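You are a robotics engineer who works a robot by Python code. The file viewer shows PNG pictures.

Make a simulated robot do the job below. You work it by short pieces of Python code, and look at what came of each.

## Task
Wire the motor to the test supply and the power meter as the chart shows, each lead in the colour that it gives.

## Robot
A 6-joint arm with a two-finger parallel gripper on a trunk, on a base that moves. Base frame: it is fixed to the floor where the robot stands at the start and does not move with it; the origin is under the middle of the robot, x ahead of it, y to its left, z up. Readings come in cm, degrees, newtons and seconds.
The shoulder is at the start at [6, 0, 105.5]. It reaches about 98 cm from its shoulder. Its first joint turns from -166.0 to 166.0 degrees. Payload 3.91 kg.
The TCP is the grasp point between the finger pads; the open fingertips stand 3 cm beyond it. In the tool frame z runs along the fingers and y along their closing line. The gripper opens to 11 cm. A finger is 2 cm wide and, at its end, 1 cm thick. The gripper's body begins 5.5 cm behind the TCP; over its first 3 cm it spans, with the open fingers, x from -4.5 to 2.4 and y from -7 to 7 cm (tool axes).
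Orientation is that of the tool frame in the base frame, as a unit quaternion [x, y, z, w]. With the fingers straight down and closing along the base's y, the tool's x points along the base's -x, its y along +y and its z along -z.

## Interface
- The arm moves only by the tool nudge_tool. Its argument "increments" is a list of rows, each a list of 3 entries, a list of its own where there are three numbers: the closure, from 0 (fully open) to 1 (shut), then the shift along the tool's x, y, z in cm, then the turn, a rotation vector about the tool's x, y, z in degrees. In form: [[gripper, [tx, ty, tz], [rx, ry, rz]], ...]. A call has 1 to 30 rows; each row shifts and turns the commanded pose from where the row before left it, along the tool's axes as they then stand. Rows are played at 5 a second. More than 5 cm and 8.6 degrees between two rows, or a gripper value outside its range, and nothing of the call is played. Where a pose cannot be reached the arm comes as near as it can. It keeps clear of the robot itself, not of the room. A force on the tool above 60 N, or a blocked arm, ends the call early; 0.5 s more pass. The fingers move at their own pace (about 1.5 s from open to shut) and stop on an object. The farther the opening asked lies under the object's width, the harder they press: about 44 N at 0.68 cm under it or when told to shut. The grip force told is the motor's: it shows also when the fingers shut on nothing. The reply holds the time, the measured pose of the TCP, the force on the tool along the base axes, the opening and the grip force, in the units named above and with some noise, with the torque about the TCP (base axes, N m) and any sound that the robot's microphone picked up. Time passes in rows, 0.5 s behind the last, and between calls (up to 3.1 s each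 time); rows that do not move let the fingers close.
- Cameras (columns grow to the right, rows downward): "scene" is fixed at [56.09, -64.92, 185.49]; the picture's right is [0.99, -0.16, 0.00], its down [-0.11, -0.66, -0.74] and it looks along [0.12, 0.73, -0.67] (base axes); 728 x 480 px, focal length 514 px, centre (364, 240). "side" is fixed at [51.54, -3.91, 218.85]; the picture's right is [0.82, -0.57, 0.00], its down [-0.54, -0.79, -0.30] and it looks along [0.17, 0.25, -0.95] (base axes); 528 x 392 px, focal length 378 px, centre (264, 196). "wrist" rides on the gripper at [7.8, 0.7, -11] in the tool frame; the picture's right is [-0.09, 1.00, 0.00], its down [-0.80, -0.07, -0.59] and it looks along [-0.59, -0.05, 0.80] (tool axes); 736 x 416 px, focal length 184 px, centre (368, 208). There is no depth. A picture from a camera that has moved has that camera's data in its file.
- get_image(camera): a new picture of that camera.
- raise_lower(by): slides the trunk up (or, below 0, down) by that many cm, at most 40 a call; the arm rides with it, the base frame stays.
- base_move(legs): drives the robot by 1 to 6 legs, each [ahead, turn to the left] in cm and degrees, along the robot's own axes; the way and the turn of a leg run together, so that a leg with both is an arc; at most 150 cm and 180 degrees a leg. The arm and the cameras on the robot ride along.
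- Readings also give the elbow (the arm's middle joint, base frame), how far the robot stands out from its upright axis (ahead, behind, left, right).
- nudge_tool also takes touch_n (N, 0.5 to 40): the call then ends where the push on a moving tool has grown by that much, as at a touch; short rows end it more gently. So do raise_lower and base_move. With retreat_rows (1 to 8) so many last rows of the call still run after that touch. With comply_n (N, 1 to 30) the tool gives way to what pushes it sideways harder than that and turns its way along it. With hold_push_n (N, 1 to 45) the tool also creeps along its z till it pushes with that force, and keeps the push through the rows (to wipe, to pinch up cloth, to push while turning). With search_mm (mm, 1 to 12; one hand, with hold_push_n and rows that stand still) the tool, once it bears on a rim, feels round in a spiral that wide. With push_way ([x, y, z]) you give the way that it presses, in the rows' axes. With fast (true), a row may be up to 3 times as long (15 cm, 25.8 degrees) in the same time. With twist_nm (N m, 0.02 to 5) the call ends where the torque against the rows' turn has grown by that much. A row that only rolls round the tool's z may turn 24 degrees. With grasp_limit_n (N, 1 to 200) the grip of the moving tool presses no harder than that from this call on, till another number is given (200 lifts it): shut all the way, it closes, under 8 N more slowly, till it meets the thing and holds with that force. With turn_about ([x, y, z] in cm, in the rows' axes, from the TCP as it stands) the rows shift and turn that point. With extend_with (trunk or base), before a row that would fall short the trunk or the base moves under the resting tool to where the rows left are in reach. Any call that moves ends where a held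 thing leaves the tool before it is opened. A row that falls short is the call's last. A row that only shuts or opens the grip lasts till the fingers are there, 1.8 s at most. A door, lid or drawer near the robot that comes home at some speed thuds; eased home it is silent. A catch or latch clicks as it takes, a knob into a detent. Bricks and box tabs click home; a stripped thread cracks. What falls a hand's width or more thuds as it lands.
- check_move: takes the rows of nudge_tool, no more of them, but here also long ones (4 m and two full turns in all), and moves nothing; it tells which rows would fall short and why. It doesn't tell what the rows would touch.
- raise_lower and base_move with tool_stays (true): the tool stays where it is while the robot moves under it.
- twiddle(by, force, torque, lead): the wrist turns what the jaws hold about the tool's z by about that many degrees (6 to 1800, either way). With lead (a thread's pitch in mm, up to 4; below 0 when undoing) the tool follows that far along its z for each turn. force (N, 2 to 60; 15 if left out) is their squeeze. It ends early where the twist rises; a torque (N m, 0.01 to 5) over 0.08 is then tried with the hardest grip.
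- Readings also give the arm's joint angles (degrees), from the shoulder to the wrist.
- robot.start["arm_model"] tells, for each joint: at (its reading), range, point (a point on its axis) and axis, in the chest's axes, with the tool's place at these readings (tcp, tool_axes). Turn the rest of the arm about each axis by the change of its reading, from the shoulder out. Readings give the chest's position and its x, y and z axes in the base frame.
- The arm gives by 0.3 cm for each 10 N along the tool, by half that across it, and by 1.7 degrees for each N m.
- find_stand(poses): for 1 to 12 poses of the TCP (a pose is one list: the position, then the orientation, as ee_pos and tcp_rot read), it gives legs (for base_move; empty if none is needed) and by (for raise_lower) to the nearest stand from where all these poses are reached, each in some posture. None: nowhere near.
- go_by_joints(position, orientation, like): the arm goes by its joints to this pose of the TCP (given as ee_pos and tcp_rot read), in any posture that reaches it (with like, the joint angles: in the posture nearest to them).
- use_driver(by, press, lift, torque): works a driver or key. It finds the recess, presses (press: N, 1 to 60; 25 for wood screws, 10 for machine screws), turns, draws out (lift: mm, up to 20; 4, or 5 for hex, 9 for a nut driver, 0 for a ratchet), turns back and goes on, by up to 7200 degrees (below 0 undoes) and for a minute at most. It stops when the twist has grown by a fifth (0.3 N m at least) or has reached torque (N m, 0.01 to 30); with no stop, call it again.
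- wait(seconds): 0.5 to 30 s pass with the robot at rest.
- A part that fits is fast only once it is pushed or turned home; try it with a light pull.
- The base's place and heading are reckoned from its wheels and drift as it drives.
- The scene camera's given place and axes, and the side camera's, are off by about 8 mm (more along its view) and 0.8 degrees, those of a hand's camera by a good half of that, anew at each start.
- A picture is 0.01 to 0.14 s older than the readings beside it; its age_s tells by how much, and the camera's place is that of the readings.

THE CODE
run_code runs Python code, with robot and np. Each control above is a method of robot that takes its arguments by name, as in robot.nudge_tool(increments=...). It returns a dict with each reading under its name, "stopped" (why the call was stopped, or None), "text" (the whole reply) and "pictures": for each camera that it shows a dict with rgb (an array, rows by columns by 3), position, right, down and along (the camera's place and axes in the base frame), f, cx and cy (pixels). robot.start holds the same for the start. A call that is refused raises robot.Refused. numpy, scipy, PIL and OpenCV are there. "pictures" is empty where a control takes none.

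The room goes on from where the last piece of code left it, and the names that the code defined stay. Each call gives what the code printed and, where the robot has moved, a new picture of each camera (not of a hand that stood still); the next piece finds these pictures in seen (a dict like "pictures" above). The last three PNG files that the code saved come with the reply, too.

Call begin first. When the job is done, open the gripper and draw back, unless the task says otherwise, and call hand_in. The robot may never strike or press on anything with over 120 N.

Request:
begin()

```text
The code runs in /workdir/runs/start0.
t: 0.0
ee_pos: [42.03, -25.06, 120.91]
tcp_rot: [0.0, 1.0, 0.0, 0.0]
contact_force: [0.3, -0.4, 1.0]
moment: [0.02, 0.04, -0.01]
finger_gap: 10.99
gripper_force: 0.1
joint angles: [34.9, 4.5, 0.0, 97.1, 0.0, 78.5, -34.9]
elbow: [11.59, -4.15, 144.95]
trunk travel left (down, up): [-48.0, 13.0]
robot x, y, heading: [0.17, 0.11, -0.2]
stands out: [47.4, 26.0, 26.3, 32.1]
chest position: [0.05, 0.09, 105.48]
chest axes: [[1.0, 0.0, -0.0001], [0.0, 1.0, 0.0], [0.0001, 0.0, 1.0]]
at 0 s; pictures: scene, wrist, side
```

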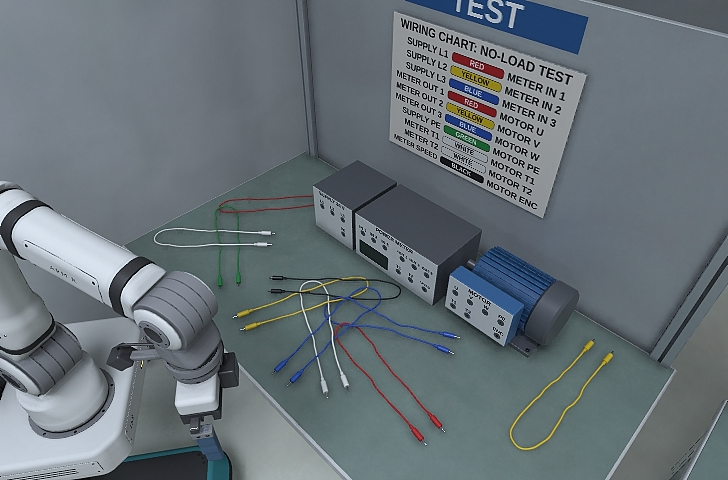

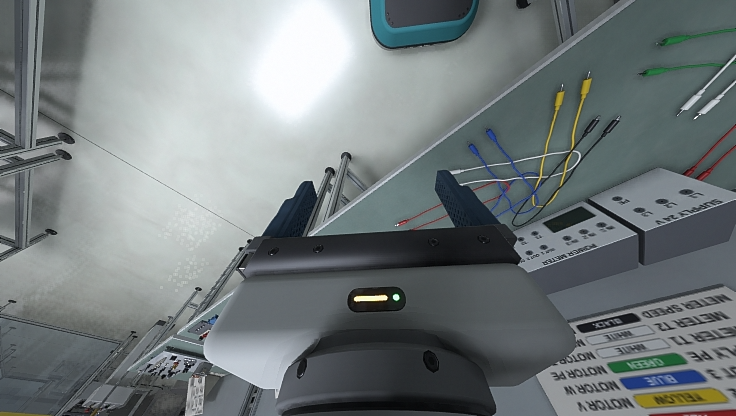

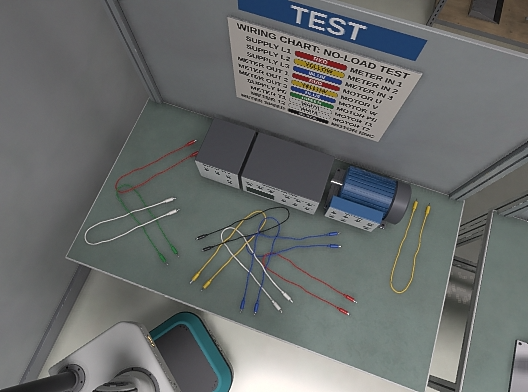

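```python
import numpy as np, cv2, json
from PIL import Image
from scipy.spatial.transform import Rotation as R
S=robot.start
for k,v in S.items():
    if k!='pictures': print(k, v)
for k,p in S['pictures'].items():
    print(k,{a:b for a,b in p.items() if a!='rgb'})
def save(img,name,box=None,s=1):
    if box is not None: img=img[box[1]:box[3],box[0]:box[2]]
    if s!=1: img=cv2.resize(img,None,fx=s,fy=s,interpolation=cv2.INTER_CUBIC)
    Image.fromarray(img).save(name)
save(S['pictures']['scene']['rgb'],'a.png',(370,0,610,230),4)
save(S['pictures']['scene']['rgb'],'b.png',(130,150,530,460),3.5)
save(S['pictures']['side']['rgb'],'c.png',(60,90,470,340),3.5)
```

```text
stopped None
text t: 0.0
ee_pos: [42.03, -25.06, 120.91]
tcp_rot: [0.0, 1.0, 0.0, 0.0]
contact_force: [0.3, -0.4, 1.0]
moment: [0.02, 0.04, -0.01]
finger_gap: 10.99
gripper_force: 0.1
joint angles: [34.9, 4.5, 0.0, 97.1, 0.0, 78.5, -34.9]
elbow: [11.59, -4.15, 144.95]
trunk travel left (down, up): [-48.0, 13.0]
robot x, y, heading: [0.17, 0.11, -0.2]
stands out: [47.4, 26.0, 26.3, 32.1]
chest position: [0.05, 0.09, 105.48]
chest axes: [[1.0, 0.0, -0.0001], [0.0, 1.0, 0.0], [0.0001, 0.0, 1.0]]
t 0.0
ee_pos [42.03, -25.06, 120.91]
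tcp_rot [0.0, 1.0, 0.0, 0.0]
contact_force [0.3, -0.4, 1.0]
moment [0.02, 0.04, -0.01]
finger_gap 10.99
gripper_force 0.1
joint angles [34.9, 4.5, 0.0, 97.1, 0.0, 78.5, -34.9]
elbow [11.59, -4.15, 144.95]
trunk travel left (down, up) [-48.0, 13.0]
robot x, y, heading [0.17, 0.11, -0.2]
stands out [47.4, 26.0, 26.3, 32.1]
chest position [0.05, 0.09, 105.48]
chest axes [[1.0, 0.0, -0.0001], [0.0, 1.0, 0.0], [0.0001, 0.0, 1.0]]
arm_model {'at': [34.94, 4.48, 0.0, 97.06, -0.01, 78.46, -34.94], 'range': [[-164.0, 164.0], [-84.0, 118.0], [0.0, 0.0], [2.0, 147.0], [-164.0, 164.0], [-115.0, 115.0], [-172.0, 172.0]], 'point': [[5.99, 0.0, -15.98], [5.99, 0.0, 0.02], [6.76, -0.54, 11.98], [11.64, -3.95, 39.6], [21.77, -11.02, 40.93], [41.98, -25.14, 35.9], [41.98, -25.14, 28.9]], 'axis': [[0.0001, 0.0, -1.0], [0.5727, 0.8198, 0.0], [0.0, 0.0, 0.0], [0.5727, 0.8198, 0.0], [0.8032, -0.5611, -0.2001], [0.5726, 0.8198, 0.0], [0.0, -0.0001, -1.0]], 'slides': [False, False, False, False, False, False, False], 'tcp': [41.98, -25.14, 15.4], 'tool_axes': [[-1.0, -0.0001, 0.0], [-0.0001, 1.0, -0.0001], [0.0, -0.0001, -1.0]]}
scene {'position': array([ 56.09, -64.92, 185.49]), 'right': array([ 0.9871, -0.16  ,  0.    ]), 'down': array([-0.1072, -0.6616, -0.7421]), 'along': array([ 0.1187,  0.7326, -0.6703]), 'f': 514.0, 'cx': 364.0, 'cy': 240.0, 'age_s': 0.104}
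wrist {'position': array([ 34.32, -24.46, 131.8 ]), 'right': array([8.740e-02, 9.961e-01, 3.000e-04]), 'down': array([ 0.8011, -0.0705,  0.5943]), 'along': array([ 0.5921, -0.0516, -0.8043]), 'f': 184.1, 'cx': 368.0, 'cy': 208.0, 'age_s': 0.039}
side {'position': array([ 51.54,  -3.91, 218.85]), 'right': array([ 0.8246, -0.5657,  0.    ]), 'down': array([-0.5391, -0.7858, -0.3032]), 'along': array([ 0.1715,  0.25  , -0.9529]), 'f': 377.9, 'cx': 264.0, 'cy': 196.0, 'age_s': 0.048}
at 0 s; pictures: a.png, b.png, c.png
```

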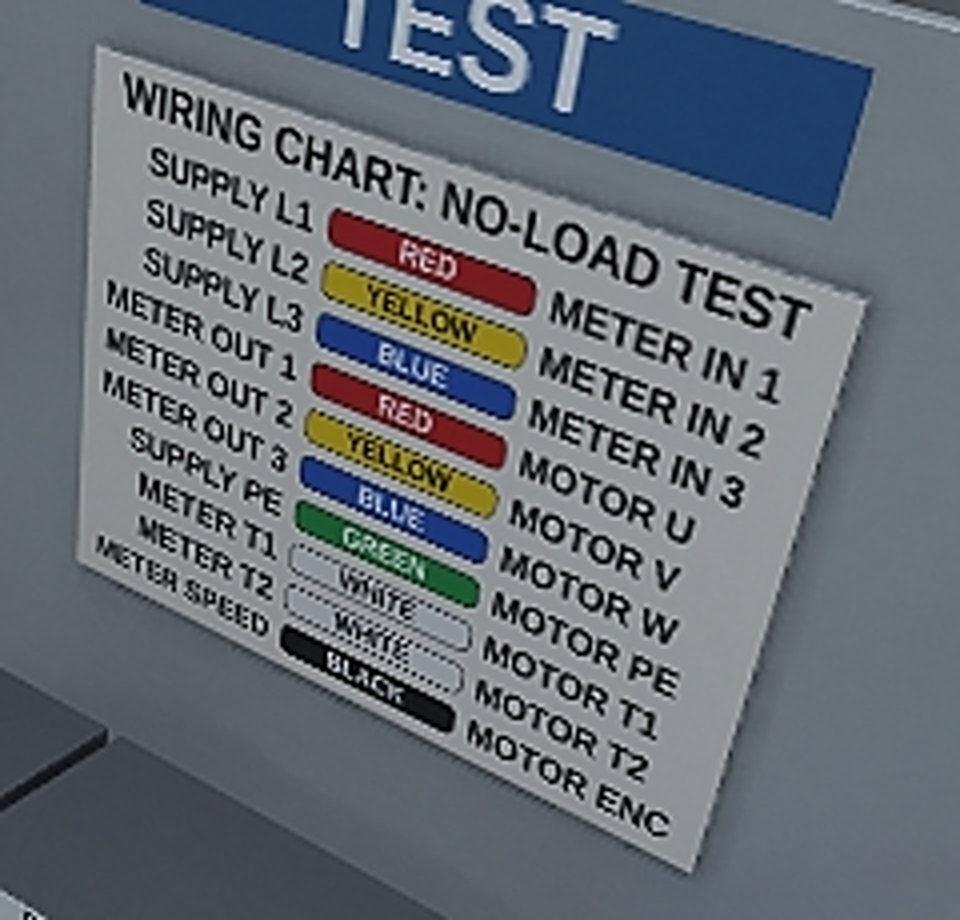

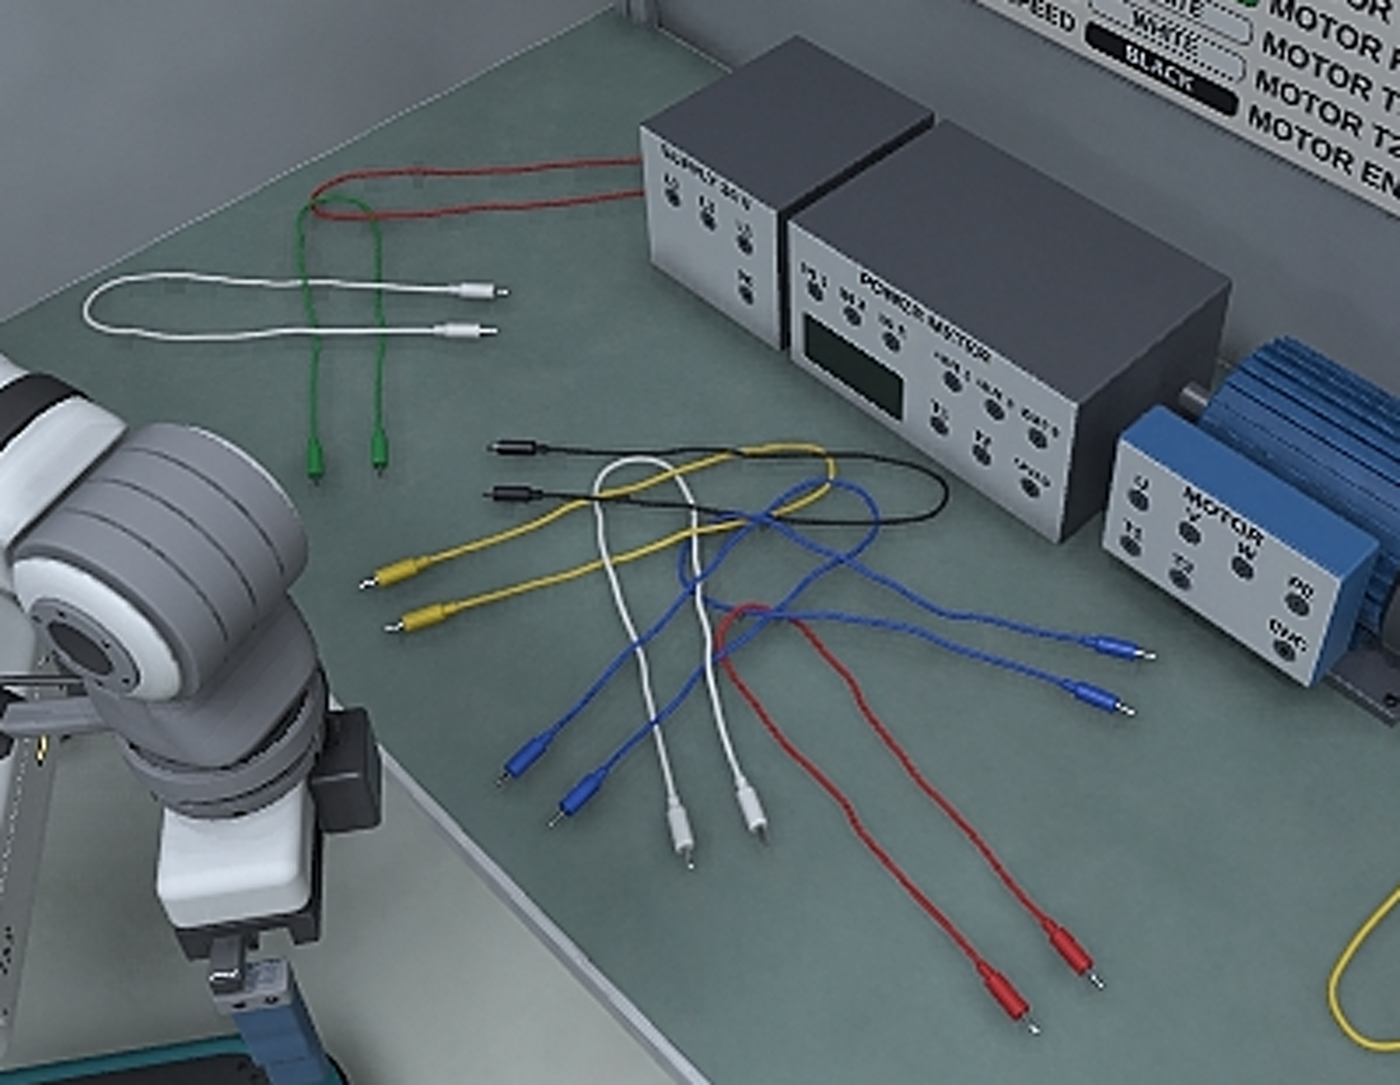

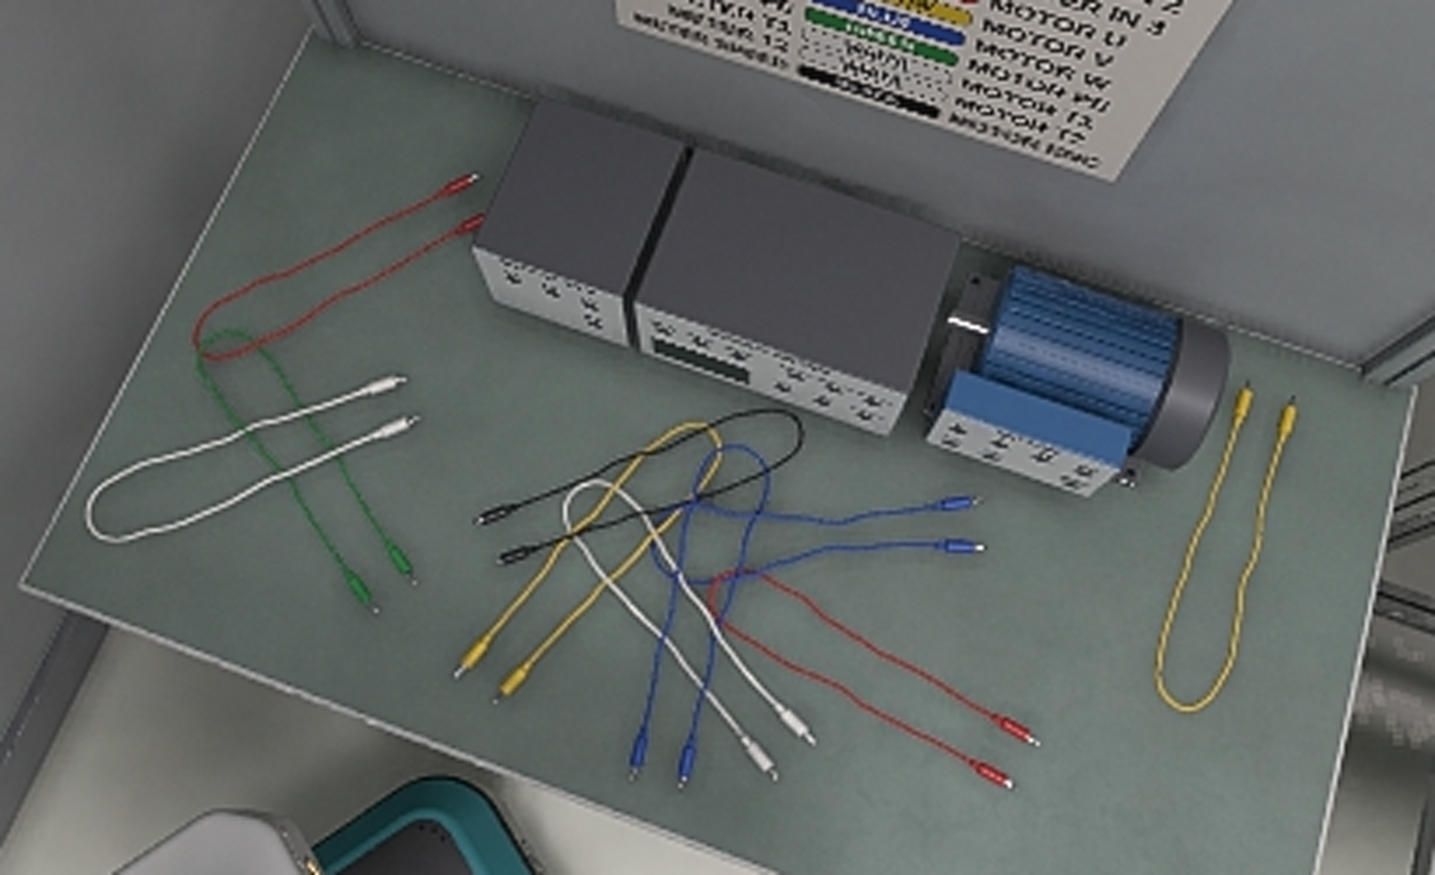

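```python
np.set_printoptions(precision=2,suppress=True,linewidth=160)
P0=S['pictures']
def ray(c,u,v):
    d=np.array(c['along'])+np.array(c['right'])*(u-c['cx'])/c['f']+np.array(c['down'])*(v-c['cy'])/c['f']
    return np.array(c['position'],float), d/np.linalg.norm(d)
def proj(c,p):
    d=np.array(p)-c['position']
    z=d@c['along']
    return np.stack([c['cx']+c['f']*(d@c['right'])/z, c['cy']+c['f']*(d@c['down'])/z],-1)
def tri(obs):
    A=np.zeros((3,3));b=np.zeros(3)
    for c,u,v in obs:
        o,d=ray(c,u,v);M=np.eye(3)-np.outer(d,d);A+=M;b+=M@o
    p=np.linalg.solve(A,b)
    return p,np.array([proj(c,p)-[u,v] for c,u,v in obs]).ravel()
def onz(c,u,v,z):
    o,d=ray(c,u,v);return o+d*(z-o[2])/d[2]
b=lambda x,y:(P0['scene'],130+(x+.5)/3.5-.5,150+(y+.5)/3.5-.5)
c=lambda x,y:(P0['side'],60+(x+.5)/3.5-.5,90+(y+.5)/3.5-.5)
pts={'red1':(b(1005,993),c(992,772)),'red2':(b(1070,950),c(1015,728)),'blue1':(b(1115,648),c(957,503)),'blue2':(b(1095,696),c(960,545)),
'wh1':(b(680,828),c(760,753)),'wh2':(b(750,805),c(797,723)),'bl3':(b(526,757),c(640,750)),'bl4':(b(580,792),c(687,762)),
'y1':(b(398,572),c(476,653)),'y2':(b(425,617),c(514,680)),'g1':(b(315,457),c(360,590)),'g2':(b(379,447),c(402,562)),
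'w3':(b(476,290),c(382,386)),'w4':(b(462,330),c(394,428)),
'supTL':(b(641,127),c(473,248)),'supTR':(b(779,212),c(624,296)),'supBL':(b(652,262),c(496,303)),'supBR':(b(783,350),c(631,347)),
'metTL':(b(789,221),c(636,301)),'metTR':(b(1078,405),c(897,390)),'metBR':(b(1059,541),c(886,433)),'metbackR':(b(1231,281),c(961,236)),
'motTL':(b(1118,440),c(942,408)),'motTR':(b(1341,579),c(1121,468)),'motBR':(b(1309,686),c(1089,494)),'motBL':(b(1103,546),c(927,439)),
'tabBL':(b(618,5),c(313,30))}
T={}
for k,o in pts.items():
    p,e=tri(o);T[k]=p;print(k,p,e)
```

```text
red1 [ 74.32 -17.14  88.39] [-0.78  0.14  0.39 -0.25]
red2 [ 78.62 -15.21  88.44] [-0.86  0.16  0.44 -0.27]
blue1 [87.28  5.22 88.6 ] [-0.44  0.09  0.24 -0.14]
blue2 [84.92  1.69 88.59] [-0.4   0.08  0.21 -0.12]
wh1 [57.22 -3.32 87.98] [-0.55  0.09  0.27 -0.2 ]
wh2 [61.63 -3.07 89.03] [-0.49  0.08  0.25 -0.17]
bl3 [48.01  3.38 87.94] [-0.79  0.13  0.41 -0.33]
bl4 [51.18 -0.07 88.41] [-1.22  0.22  0.62 -0.5 ]
y1 [39.85 19.95 88.1 ] [-0.61  0.08  0.34 -0.26]
y2 [41.62 15.7  88.02] [-0.97  0.15  0.53 -0.43]
g1 [33.73 31.47 88.75] [-0.76  0.09  0.44 -0.34]
g2 [38.49 31.43 89.07] [-0.51  0.07  0.3  -0.22]
w3 [45.94 48.38 88.81] [-0.34  0.05  0.21 -0.15]
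w4 [44.71 43.86 88.65] [-0.41  0.06  0.25 -0.18]
supTL [ 60.52  49.97 102.32] [-0.07  0.03  0.03 -0.02]
supTR [ 69.66  37.72 102.37] [ 0.05 -0.   -0.05  0.04]
supBL [60.39 49.47 88.91] [-0.4   0.08  0.24 -0.17]
supBR [69.52 37.49 88.61] [-0.73  0.15  0.45 -0.31]
metTL [ 70.29  36.69 102.27] [ 0.2  -0.04 -0.15  0.11]
metTR [ 86.16  16.   100.93] [-1.7   0.41  1.04 -0.64]
metBR [85.95 15.1  88.34] [-0.91  0.2   0.53 -0.33]
metbackR [ 99.62  24.54 102.72] [-0.65  0.19  0.4  -0.24]
motTL [ 88.1   12.21 101.26] [-0.3   0.07  0.16 -0.1 ]
motTR [ 97.84  -1.56 101.82] [-0.16  0.03  0.07 -0.03]
motBR [97.78 -1.6  91.29] [-0.38  0.08  0.2  -0.1 ]
motBL [88.08 11.88 91.15] [-0.39  0.09  0.22 -0.13]
tabBL [60.62 88.87 89.13] [-0.43  0.09  0.3  -0.21]
at 0 s; pictures: none, as the robot has not moved
```

```python
ang=np.radians(36.0)
Uv=np.array([np.cos(ang),np.sin(ang),0]);Vv=np.array([-np.sin(ang),np.cos(ang),0]);Zv=np.array([0,0,1.])
RB=np.stack([Uv,Vv,Zv],1)
toB=lambda p:np.array(p)@RB
frB=lambda q:np.array(q)@RB.T
for k in T: print(k,toB(T[k]))
def topview(c,z=88.4,U=(20,110),V=(-95,50),s=10,grid=True,img=None):
    uu=np.arange(U[1],U[0],-1/s);vv=np.arange(V[1],V[0],-1/s)
    VV,UU=np.meshgrid(vv,uu)
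    P=frB(np.stack([UU,VV,np.full_like(UU,z)],-1))
    q=proj(c,P).astype(np.float32)
    q[((P-c['position'])@c['along'])<=0.5]=-100
    im=cv2.remap(c['rgb'] if img is None else img,q[...,0],q[...,1],cv2.INTER_CUBIC)
    if grid:
        st=10 if s<25 else (5 if s<40 else 1)
        ov=im.copy()
        for u in range(int(np.ceil(U[0]/st))*st,int(U[1])+1,st):
            y=int(round((U[1]-u)*s));cv2.line(ov,(0,y),(im.shape[1],y),(255,255,255),1);cv2.putText(im,str(u),(2,y-2),0,.45,(255,128,0),1);cv2.putText(ov,str(u),(2,y-2),0,.45,(255,128,0),1)
        for v in range(int(np.ceil(V[0]/st))*st,int(V[1])+1,st):
            x=int(round((V[1]-v)*s));cv2.line(ov,(x,0),(x,im.shape[0]),(255,255,255),1);cv2.putText(im,str(v),(x+2,12),0,.45,(255,128,0),1);cv2.putText(ov,str(v),(x+2,12),0,.45,(255,128,0),1)
        im=cv2.addWeighted(im,.8,ov,.2,0)
    return im
save(topview(P0['side']),'a.png');save(topview(P0['scene']),'b.png')
save(P0['wrist']['rgb'],'c.png',None,2)
```

```text
red1 [ 50.05 -57.55  88.39]
red2 [ 54.66 -58.52  88.44]
blue1 [ 73.68 -47.08  88.6 ]
blue2 [ 69.7  -48.55  88.59]
wh1 [ 44.34 -36.32  87.98]
wh2 [ 48.06 -38.71  89.03]
bl3 [ 40.83 -25.49  87.94]
bl4 [ 41.36 -30.14  88.41]
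y1 [43.96 -7.28 88.1 ]
y2 [ 42.9  -11.76  88.02]
g1 [45.79  5.63 88.75]
g2 [49.62  2.8  89.07]
w3 [65.6  12.14 88.81]
w4 [61.95  9.21 88.65]
supTL [ 78.33   4.86 102.32]
supTR [ 78.53 -10.43 102.37]
supBL [77.94  4.53 88.91]
supBR [ 78.28 -10.53  88.61]
metTL [ 78.44 -11.63 102.27]
metTR [ 79.11 -37.7  100.93]
metBR [ 78.41 -38.3   88.34]
metbackR [ 95.02 -38.7  102.72]
motTL [ 78.45 -41.91 101.26]
motTR [ 78.23 -58.77 101.82]
motBR [ 78.16 -58.77  91.29]
motBL [ 78.24 -42.16  91.15]
tabBL [101.28  36.27  89.13]
at 0 s; pictures: a.png, b.png, c.png
```

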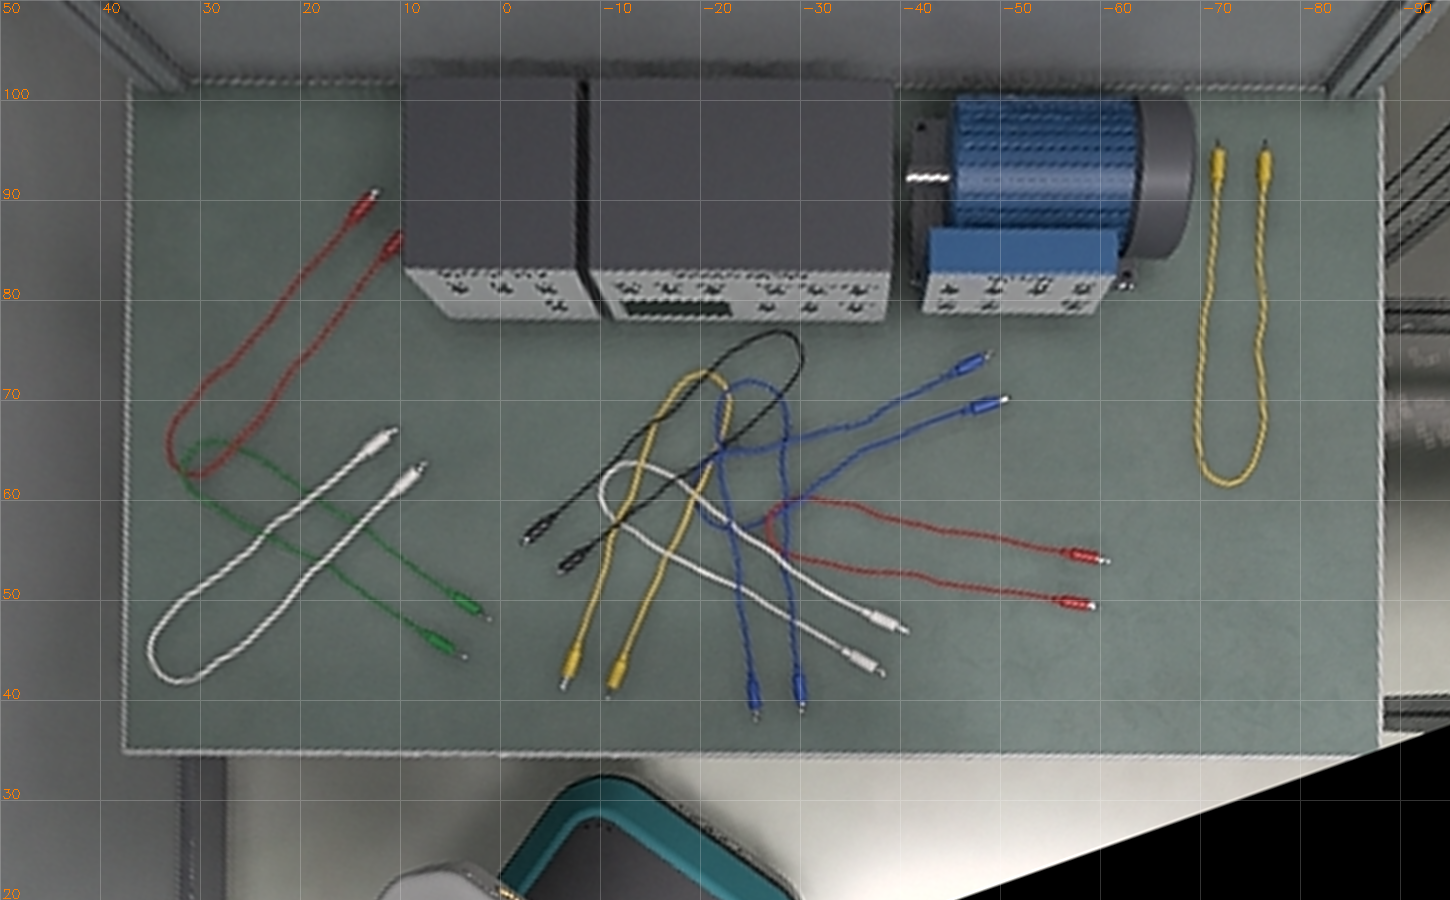

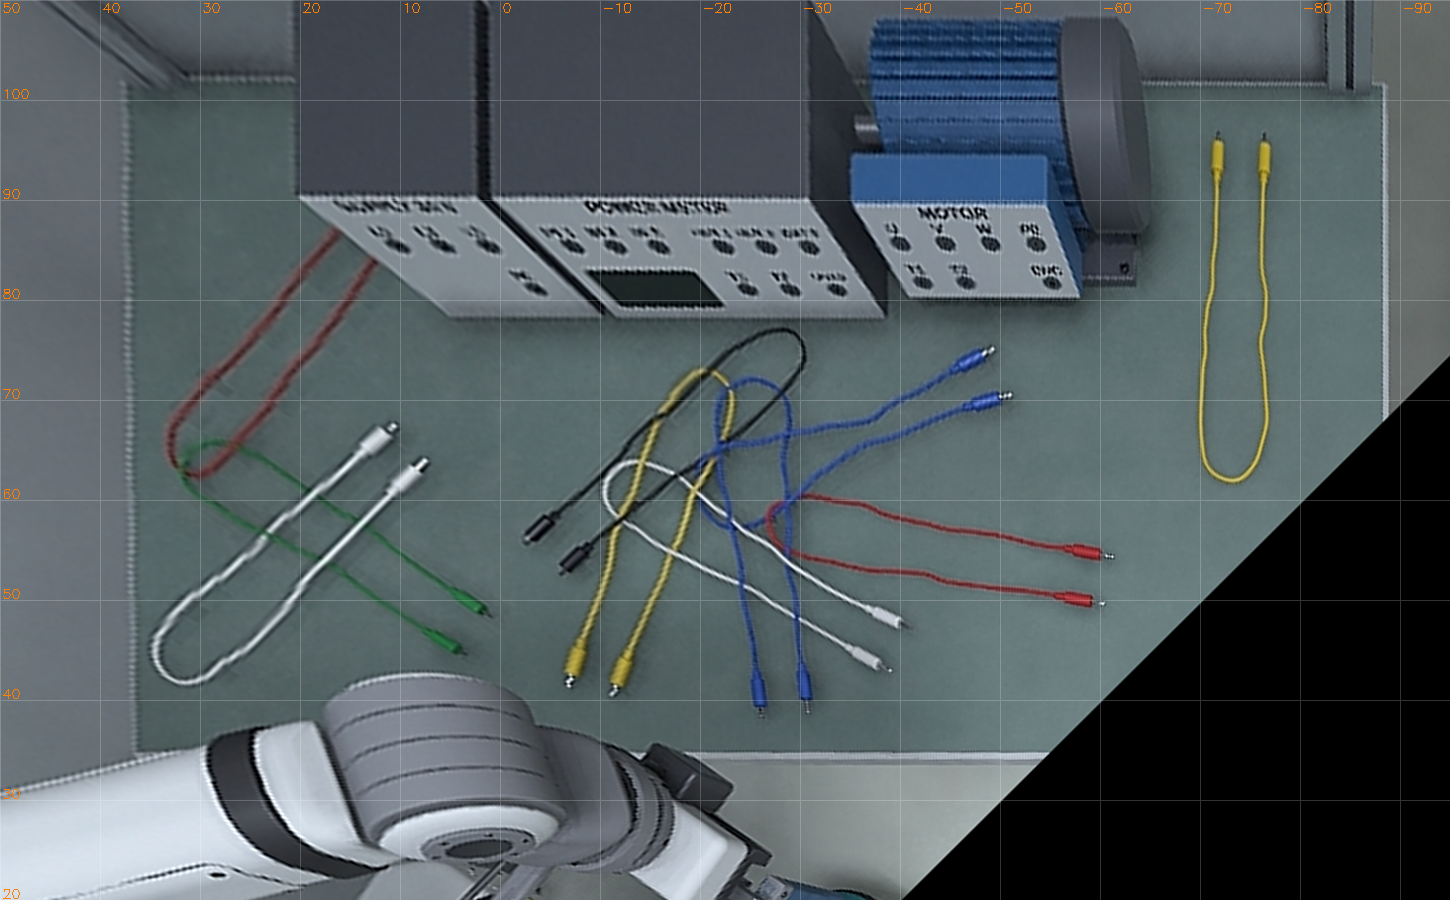

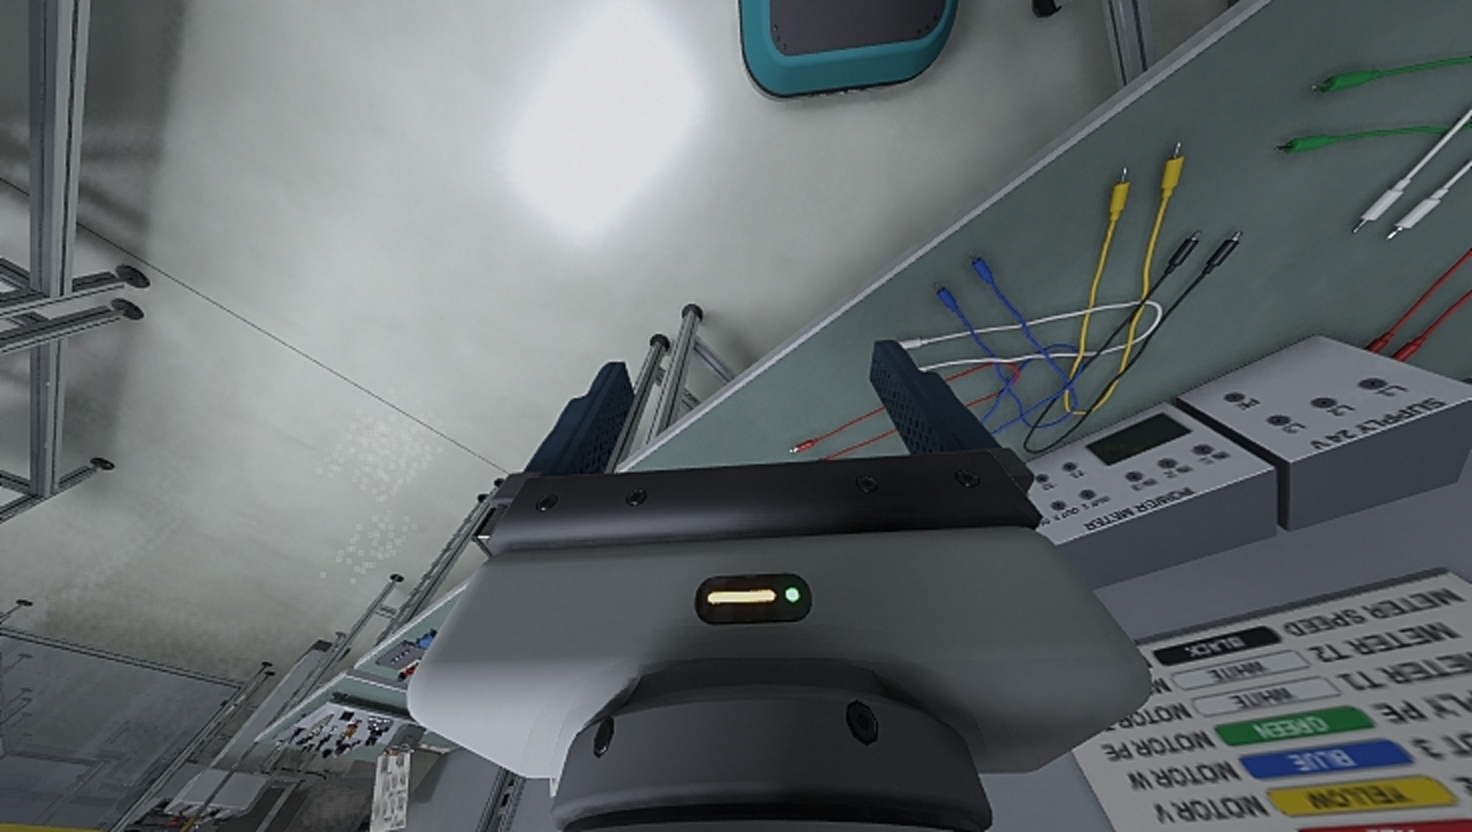

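```python
AM=S['arm_model']
J0=np.array(AM['at']);JP=np.array(AM['point']);JA=np.array(AM['axis']);JR=np.array(AM['range'])
TCP0=np.array(AM['tcp']);RT0=np.array(AM['tool_axes']).T
IDX=[0,1,3,4,5,6]
def fk(q):
    Rm=np.eye(3);t=np.zeros(3);ax=[];pt=[]
    for i in IDX:
        a=Rm@JA[i];p=Rm@JP[i]+t;ax.append(a/np.linalg.norm(a));pt.append(p)
        Q=R.from_rotvec(ax[-1]*np.radians(q[i]-J0[i])).as_matrix()
        Rm=Q@Rm;t=Q@(t-p)+p
    return Rm@TCP0+t,Rm@RT0,np.array(ax),np.array(pt)
def ik(p,Rm,q0,it=60):
    q=np.array(q0,float)
    for _ in range(it):
        pp,RR,ax,pt=fk(q)
        e=np.r_[p-pp,20*R.from_matrix(Rm@RR.T).as_rotvec()]
        if np.linalg.norm(e)<1e-3:break
        J=np.vstack([np.cross(ax,pp-pt).T,20*ax.T])
        dq=np.linalg.solve(J.T@J+0.5*np.eye(6),J.T@e)
        m=np.abs(dq).max()
        if m>.3:dq*=.3/m
        q[IDX]+=np.degrees(dq)
    return q,np.linalg.norm(e)
def Rt(yaw,tilt,roll=0):
    "tool orientation in BENCH axes; yaw 0: pin side (-x) toward the panels"
    d=np.array([np.cos(np.radians(yaw)),np.sin(np.radians(yaw)),0]);t=np.radians(tilt)
    z=d*np.sin(t)-Zv*np.cos(t);x=-d*np.cos(t)-Zv*np.sin(t)
    return R.from_rotvec(d*np.radians(roll)).as_matrix()@np.stack([x,np.cross(z,x),z],1)
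last=S; GRIP=0.0
OB=np.zeros(3)   # bench origin in odometry frame
def pose(r=None):
    r=r or last
    return RB.T@(np.array(r['ee_pos'])-OB),RB.T@R.from_quat(r['tcp_rot']).as_matrix()
def force(r=None):
    r=r or last; return RB.T@np.array(r['contact_force'])
def yawtilt(Rm):
    y=Rm[:,1];yaw=np.degrees(np.arctan2(-y[0],y[1]));d=np.array([np.cos(np.radians(yaw)),np.sin(np.radians(yaw)),0])
    return yaw,np.degrees(np.arctan2(Rm[:,2]@d,-Rm[2,2])),np.degrees(np.arcsin(y[2]))
def st(r=None,tag=''):
    r=r or last;p,Rm=pose(r)
    print(tag,'p',p,'ytr',np.array(yawtilt(Rm)),'F',force(r),'gap',r['finger_gap'],r['gripper_force'],'q',np.round(r['joint angles']).astype(int),'STOP:'+str(r['stopped']) if r['stopped'] else '', [l for l in r['text'].split('\n') if 'sound' in l.lower() or 'heard' in l.lower()] or '')
def mkrows(way,g,step=3.,astep=6.,start=None):
    p,Rm=start if start is not None else pose();rows=[];poses=[]
    for p1,R1 in way:
        p1=np.array(p1,float);R1=Rm if R1 is None else R1
        rv=R.from_matrix(Rm.T@R1).as_rotvec()
        n=max(1,int(np.ceil(max(np.linalg.norm(p1-p)/step,np.degrees(np.linalg.norm(rv))/astep)-1e-6)))
        dp=(p1-p)/n;dR=R.from_rotvec(rv/n).as_matrix()
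        for i in range(n):
            rows.append([float(g),[float(x) for x in Rm.T@dp],[float(x) for x in np.degrees(rv/n)]])
            p=p+dp;Rm=Rm@dR;poses.append((p.copy(),Rm.copy()))
    return rows,poses
def chestT(r=None):
    r=r or last;return np.array(r['chest position']),np.array(r['chest axes']).T
def simq(poses,r=None,q=None,chest=None):
    r=r or last;c,Rc=chest or chestT(r);q=np.array(r['joint angles']) if q is None else q;out=[];bad=[]
    for i,(p,Rm) in enumerate(poses):
        q,e=ik(Rc.T@(RB@p+OB-c),Rc.T@RB@Rm,q);out.append(q)
        if e>.1 or np.any(q[IDX]<JR[IDX,0]+1) or np.any(q[IDX]>JR[IDX,1]-1):bad.append(i)
    return np.array(out),bad
def nudge(rows,**kw):
    global last,GRIP
    last=robot.nudge_tool(increments=rows,**kw);GRIP=rows[-1][0];return last
def go(way,g=None,step=3.,astep=6.,chk=True,**kw):
    g=GRIP if g is None else g
    rows,poses=mkrows(way,g,step,astep)
    if chk:
        qs,bad=simq(poses)
        if bad: raise RuntimeError('unreachable rows %s q=%s'%(bad,qs[bad[0]]))
    for i in range(0,len(rows),30):
        r=nudge(rows[i:i+30],**kw)
        if r['stopped']:break
    return r
def hold(n=3,g=None,**kw):
    return nudge([[float(GRIP if g is None else g),[0,0,0],[0,0,0]]]*n,**kw)
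q,e=ik(np.array(S['ee_pos'])-S['chest position'],R.from_quat(S['tcp_rot']).as_matrix(),J0);print(q,e)
st()
r=go([([58,-8,112],Rt(0,15))]);st();print(r['text']);print(r['pictures'].keys())
```

```text
[ 34.95   4.49   0.    97.01  -0.01  78.51 -34.95] 5.485056860949954e-05
 p [ 19.27 -44.98 120.91] ytr [-36.   0.   0.] F [ 0.01 -0.5   1.  ] gap 10.99 0.1 q [ 35   4   0  97   0  78 -35]  
 p [ 58.1   -7.94 112.05] ytr [-0.29 14.75  0.08] F [ 0.4   0.21 -0.2 ] gap 10.99 0.1 q [-31  13   0 101   2  51  -6]  
t: 4.3
ee_pos: [51.67, 27.72, 112.05]
tcp_rot: [-0.304, 0.944, 0.04, 0.122]
contact_force: [0.2, 0.4, -0.2]
moment: [0.0, -0.01, 0.01]
finger_gap: 10.99
gripper_force: 0.1
joint angles: [-30.8, 13.3, 0.0, 100.9, 1.6, 51.1, -5.7]
elbow: [17.16, 6.61, 143.7]
joints allow a turn about the tool's z of: [170.0, -160.0]
trunk travel left (down, up): [-48.0, 13.0]
robot x, y, heading: [0.17, 0.11, -0.2]
stands out: [56.8, 26.0, 34.0, 26.3]
chest position: [0.04, 0.08, 105.48]
chest axes: [[1.0, 0.0, 0.0], [0.0, 1.0, 0.0001], [0.0, -0.0001, 1.0]]
dict_keys([])
at 4 s; pictures: scene, wrist, side
```

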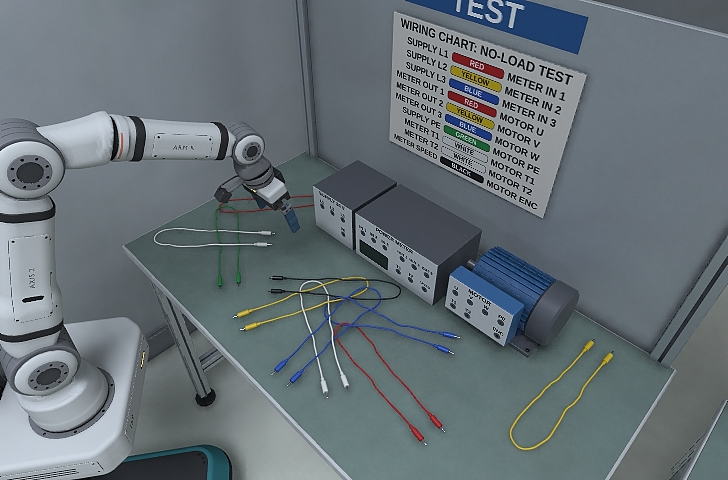

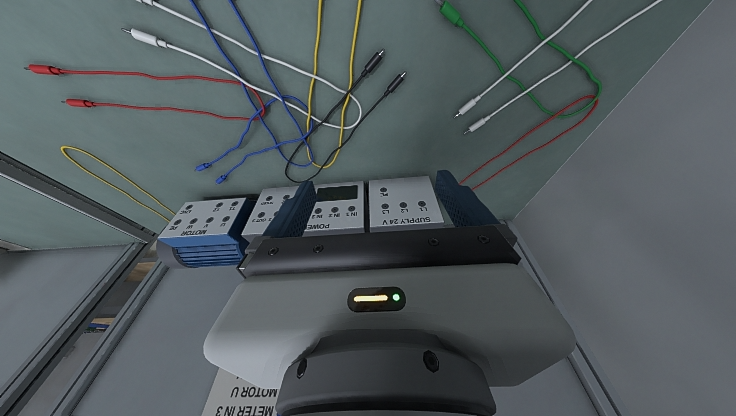

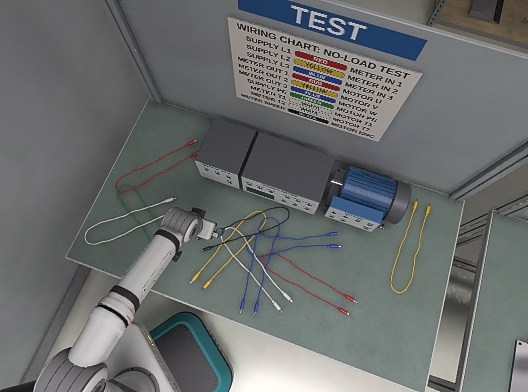

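```python
VIEWS=[]
def snap(cam='wrist',n=1):
    rs=[robot.get_image(camera=cam) for _ in range(n)]
    c=dict(rs[0]['pictures'][cam])
    if n>1:
        c['rgb']=np.clip(np.mean([r['pictures'][cam]['rgb'].astype(np.float32) for r in rs],0)+.5,0,255).astype(np.uint8)
    c['rs']=[{k:v for k,v in r.items() if k!='pictures'} for r in rs]
    c['cams']=[{k:v for k,v in r['pictures'][cam].items() if k!='rgb'} for r in rs]
    return c
r=go([([70,-6,102],Rt(0,25))]);st()
for i in range(5):
    r=hold(2);print(r['ee_pos'],r['tcp_rot'],r['joint angles'],r['contact_force'],r['chest position'])
c=snap(n=3)
for a,b in zip(c['rs'],c['cams']):print(a,b)
save(np.rot90(c['rgb'],2).copy(),'a.png',(168,120,568,416),3.5)
```

```text
p [ 69.73  -6.09 101.98] ytr [ 0.16 25.02 -0.03] F [0.97 0.65 0.4 ] gap 10.99 0.1 q [-33  30   0  94   2  31  -4]  
[59.95, 36.11, 101.98] [-0.302, 0.929, 0.065, 0.206] [-33.4, 30.2, 0.0, 93.8, 2.1, 31.1, -4.2] [0.4, -0.3, -0.9] [0.06, 0.1, 105.48]
[59.94, 36.1, 101.99] [-0.302, 0.929, 0.065, 0.206] [-33.4, 30.2, 0.0, 93.8, 2.1, 31.1, -4.2] [-0.4, -1.0, -0.6] [0.06, 0.1, 105.48]
[59.95, 36.1, 101.99] [-0.302, 0.929, 0.065, 0.206] [-33.4, 30.2, 0.0, 93.8, 2.1, 31.1, -4.2] [0.0, 0.0, -0.6] [0.06, 0.1, 105.48]
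[59.95, 36.1, 101.99] [-0.302, 0.929, 0.065, 0.206] [-33.4, 30.2, 0.0, 93.8, 2.1, 31.1, -4.2] [-0.7, 0.2, -0.5] [0.06, 0.1, 105.48]
[59.95, 36.1, 101.99] [-0.302, 0.929, 0.065, 0.206] [-33.4, 30.2, 0.0, 93.8, 2.1, 31.1, -4.2] [0.2, 0.1, 0.4] [0.06, 0.1, 105.48]
{'stopped': None, 'text': 'taken', 'taken': ''} {'position': array([ 50.07,  29.76, 108.7 ]), 'right': array([-0.52,  0.85,  0.04]), 'down': array([0.43, 0.22, 0.88]), 'along': array([ 0.74,  0.47, -0.48]), 'f': 184.1, 'cx': 368.0, 'cy': 208.0, 'age_s': 0.028}
{'stopped': None, 'text': 'taken', 'taken': ''} {'position': array([ 50.07,  29.76, 108.7 ]), 'right': array([-0.52,  0.85,  0.04]), 'down': array([0.43, 0.22, 0.88]), 'along': array([ 0.74,  0.47, -0.48]), 'f': 184.1, 'cx': 368.0, 'cy': 208.0, 'age_s': 0.028}
{'stopped': None, 'text': 'taken', 'taken': ''} {'position': array([ 50.07,  29.76, 108.7 ]), 'right': array([-0.52,  0.85,  0.04]), 'down': array([0.43, 0.22, 0.88]), 'along': array([ 0.74,  0.47, -0.48]), 'f': 184.1, 'cx': 368.0, 'cy': 208.0, 'age_s': 0.028}
at 9 s; pictures: scene, wrist, side, a.png
```

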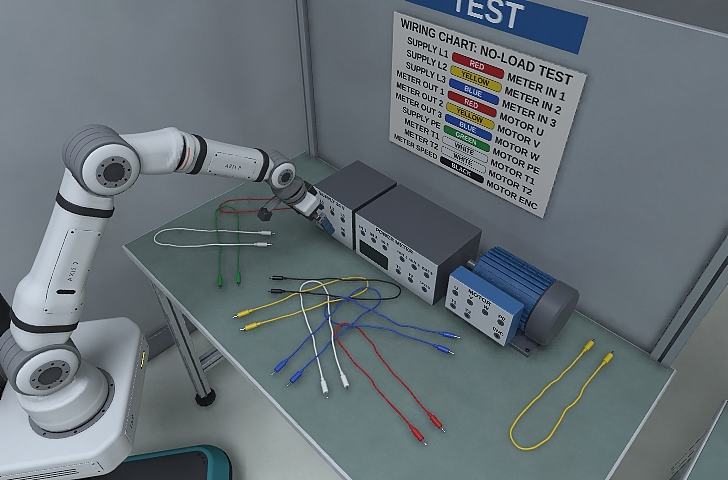

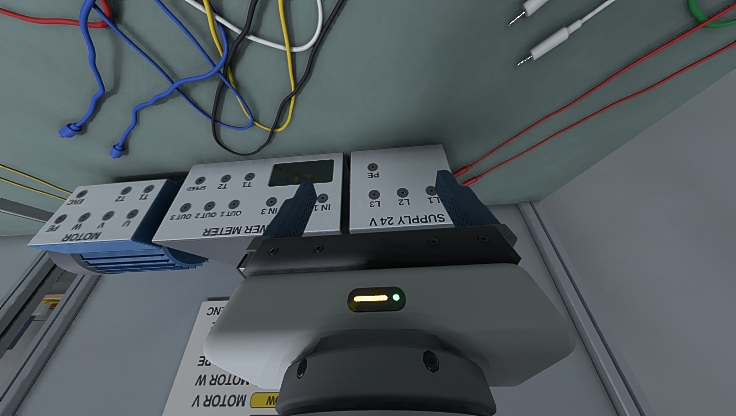

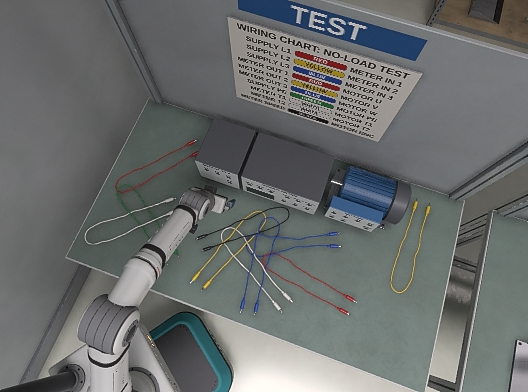

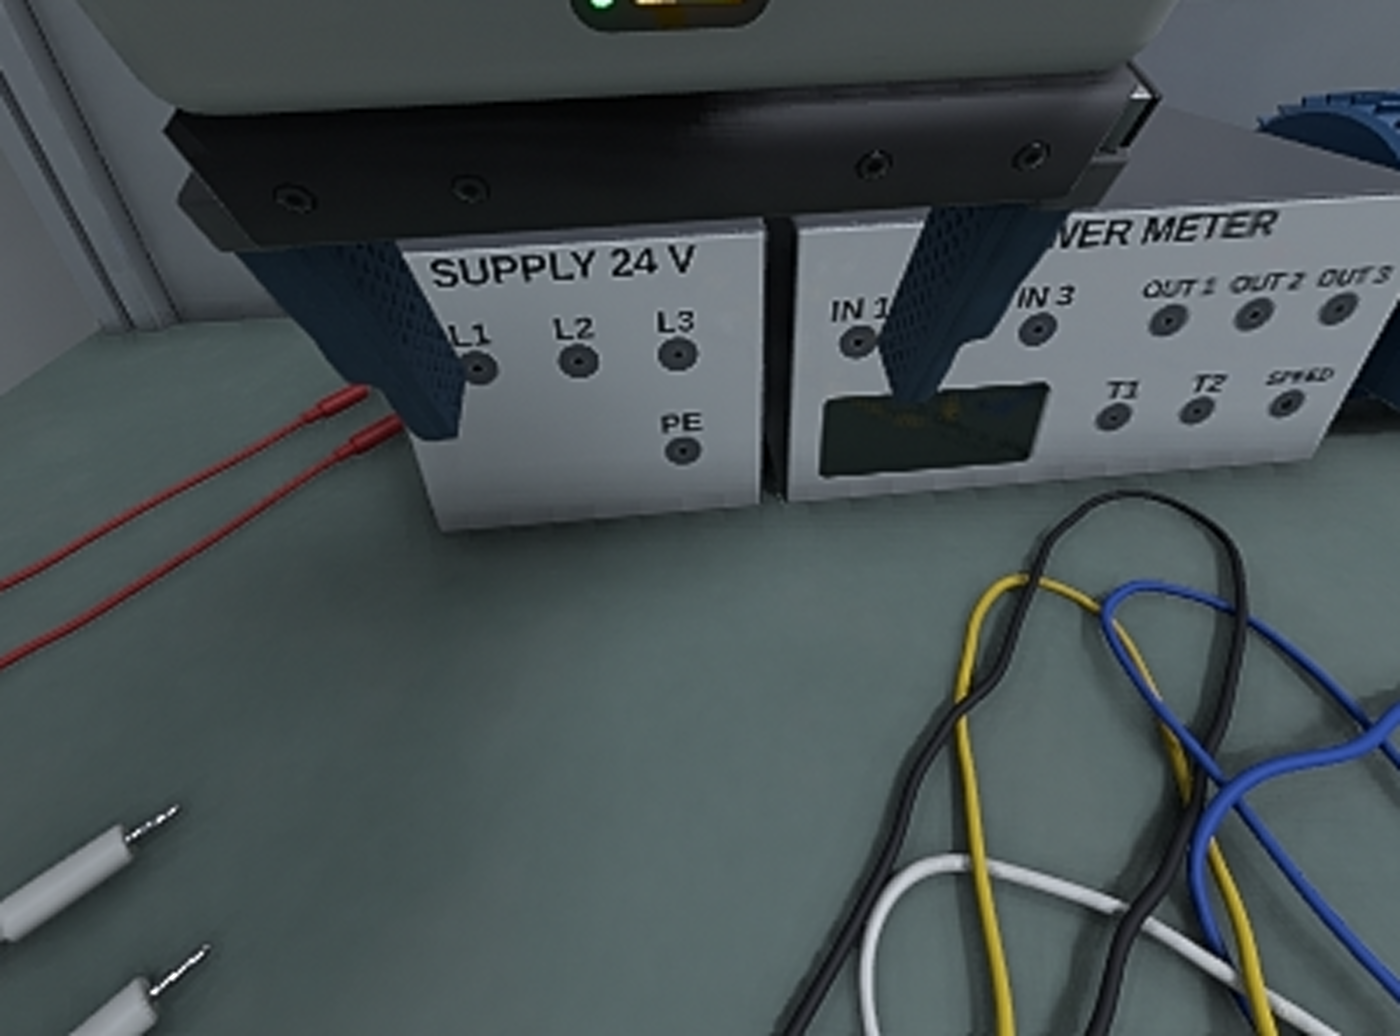

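```python
print(robot.get_image(camera='wrist')['pictures']['wrist']['right'].tolist())
def view(n=2):
    hold(2);c=snap(n=n);c['r']=last;return c
VIEWS=[view()]
plan=[([68,0,100],Rt(-25,30)),([66,-12,100],Rt(30,35)),([68,-12,101],Rt(0,45,20)),([66,-16,108],Rt(0,10,-15)),
([71,-22,100],Rt(0,30)),([66,-22,101],Rt(-35,30)),([68,-30,102],Rt(10,40,-25)),([71,-33,99],Rt(-5,25)),([64,-34,104],Rt(-30,35,15)),([68,-45,101],Rt(-15,35)),([55,-30,108],Rt(0,20)),([52,-15,104],Rt(10,35,25))]
for p,Rm in plan:
    try:
        go([(p,Rm)])
    except RuntimeError as e:
        print(e);continue
    VIEWS.append(view());st()
    if last['stopped']:break
im=np.vstack([np.hstack([np.rot90(v['rgb'],2)[140:] for v in VIEWS[i:i+2]]) for i in range(1,len(VIEWS)-1,2)]);save(im,'a.png')
```

```text
[-0.5229, 0.8516, 0.0358]
 p [68.1  -0.17 99.93] ytr [-24.78  30.3    0.17] F [-0.63 -0.53 -0.1 ] gap 10.99 0.1 q [-44  30   0  99 -34  29  60]  
 p [ 65.99 -11.95  99.99] ytr [29.99 35.06  0.14] F [ 0.48  0.15 -0.5 ] gap 10.99 0.0 q [-20  29   0 103  50  32 -85]  
 p [ 68.09 -11.88 101.14] ytr [ 0.15 46.62 19.84] F [-1.   -0.02  0.8 ] gap 10.99 0.2 q [-21  28   0 108  88  25 -85]  
 p [ 65.98 -15.9  107.91] ytr [ -0.39  10.53 -15.26] F [0.84 0.13 0.  ] gap 10.99 0.1 q [-29  29   0  85 -17  55   0]  
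 p [ 70.94 -22.35 100.08] ytr [ 0.03 29.98  0.37] F [0.21 0.46 0.  ] gap 10.99 0.0 q [-17  36   0  89  20  28 -34]  
 p [ 66.07 -21.87 100.91] ytr [-34.69  30.27   0.  ] F [ 0.35 -0.37 -0.3 ] gap 10.99 0.0 q [-23  29   0  99 -26  25  42]  
 p [ 67.99 -29.8  101.82] ytr [  9.72  42.58 -24.71] F [ 0.8  -0.09 -0.5 ] gap 10.99 0.1 q [ -12   31    0  101   62    6 -103]  
 p [ 70.78 -33.18  98.87] ytr [-4.88 25.03 -0.14] F [-0.51 -0.37  0.5 ] gap 10.99 0.0 q [ -9  43   0  76  14  38 -31]  
 p [ 64.01 -33.66 104.34] ytr [-29.98  35.76  14.88] F [ 0.28  0.04 -0.3 ] gap 10.99 0.1 q [ -5  28   0  97  35  23 -25]  
 p [ 68.06 -45.25 100.96] ytr [-14.97  34.92   0.03] F [0.26 0.18 0.1 ] gap 10.99 0.1 q [  1  44   0  75  24  31 -40]  
 p [ 55.13 -29.94 108.04] ytr [ 0.1  20.11 -0.01] F [-1.11  0.68  0.1 ] gap 10.99 0.0 q [ -4  19   0 101  15  44 -41]  
 p [ 51.83 -15.11 103.83] ytr [ 9.9  37.95 25.13] F [ 0.38 -1.01 -0.2 ] gap 10.99 0.1 q [ -6  15   0 122  61  46 -77]
at 38 s; pictures: scene, wrist, side, a.png
```

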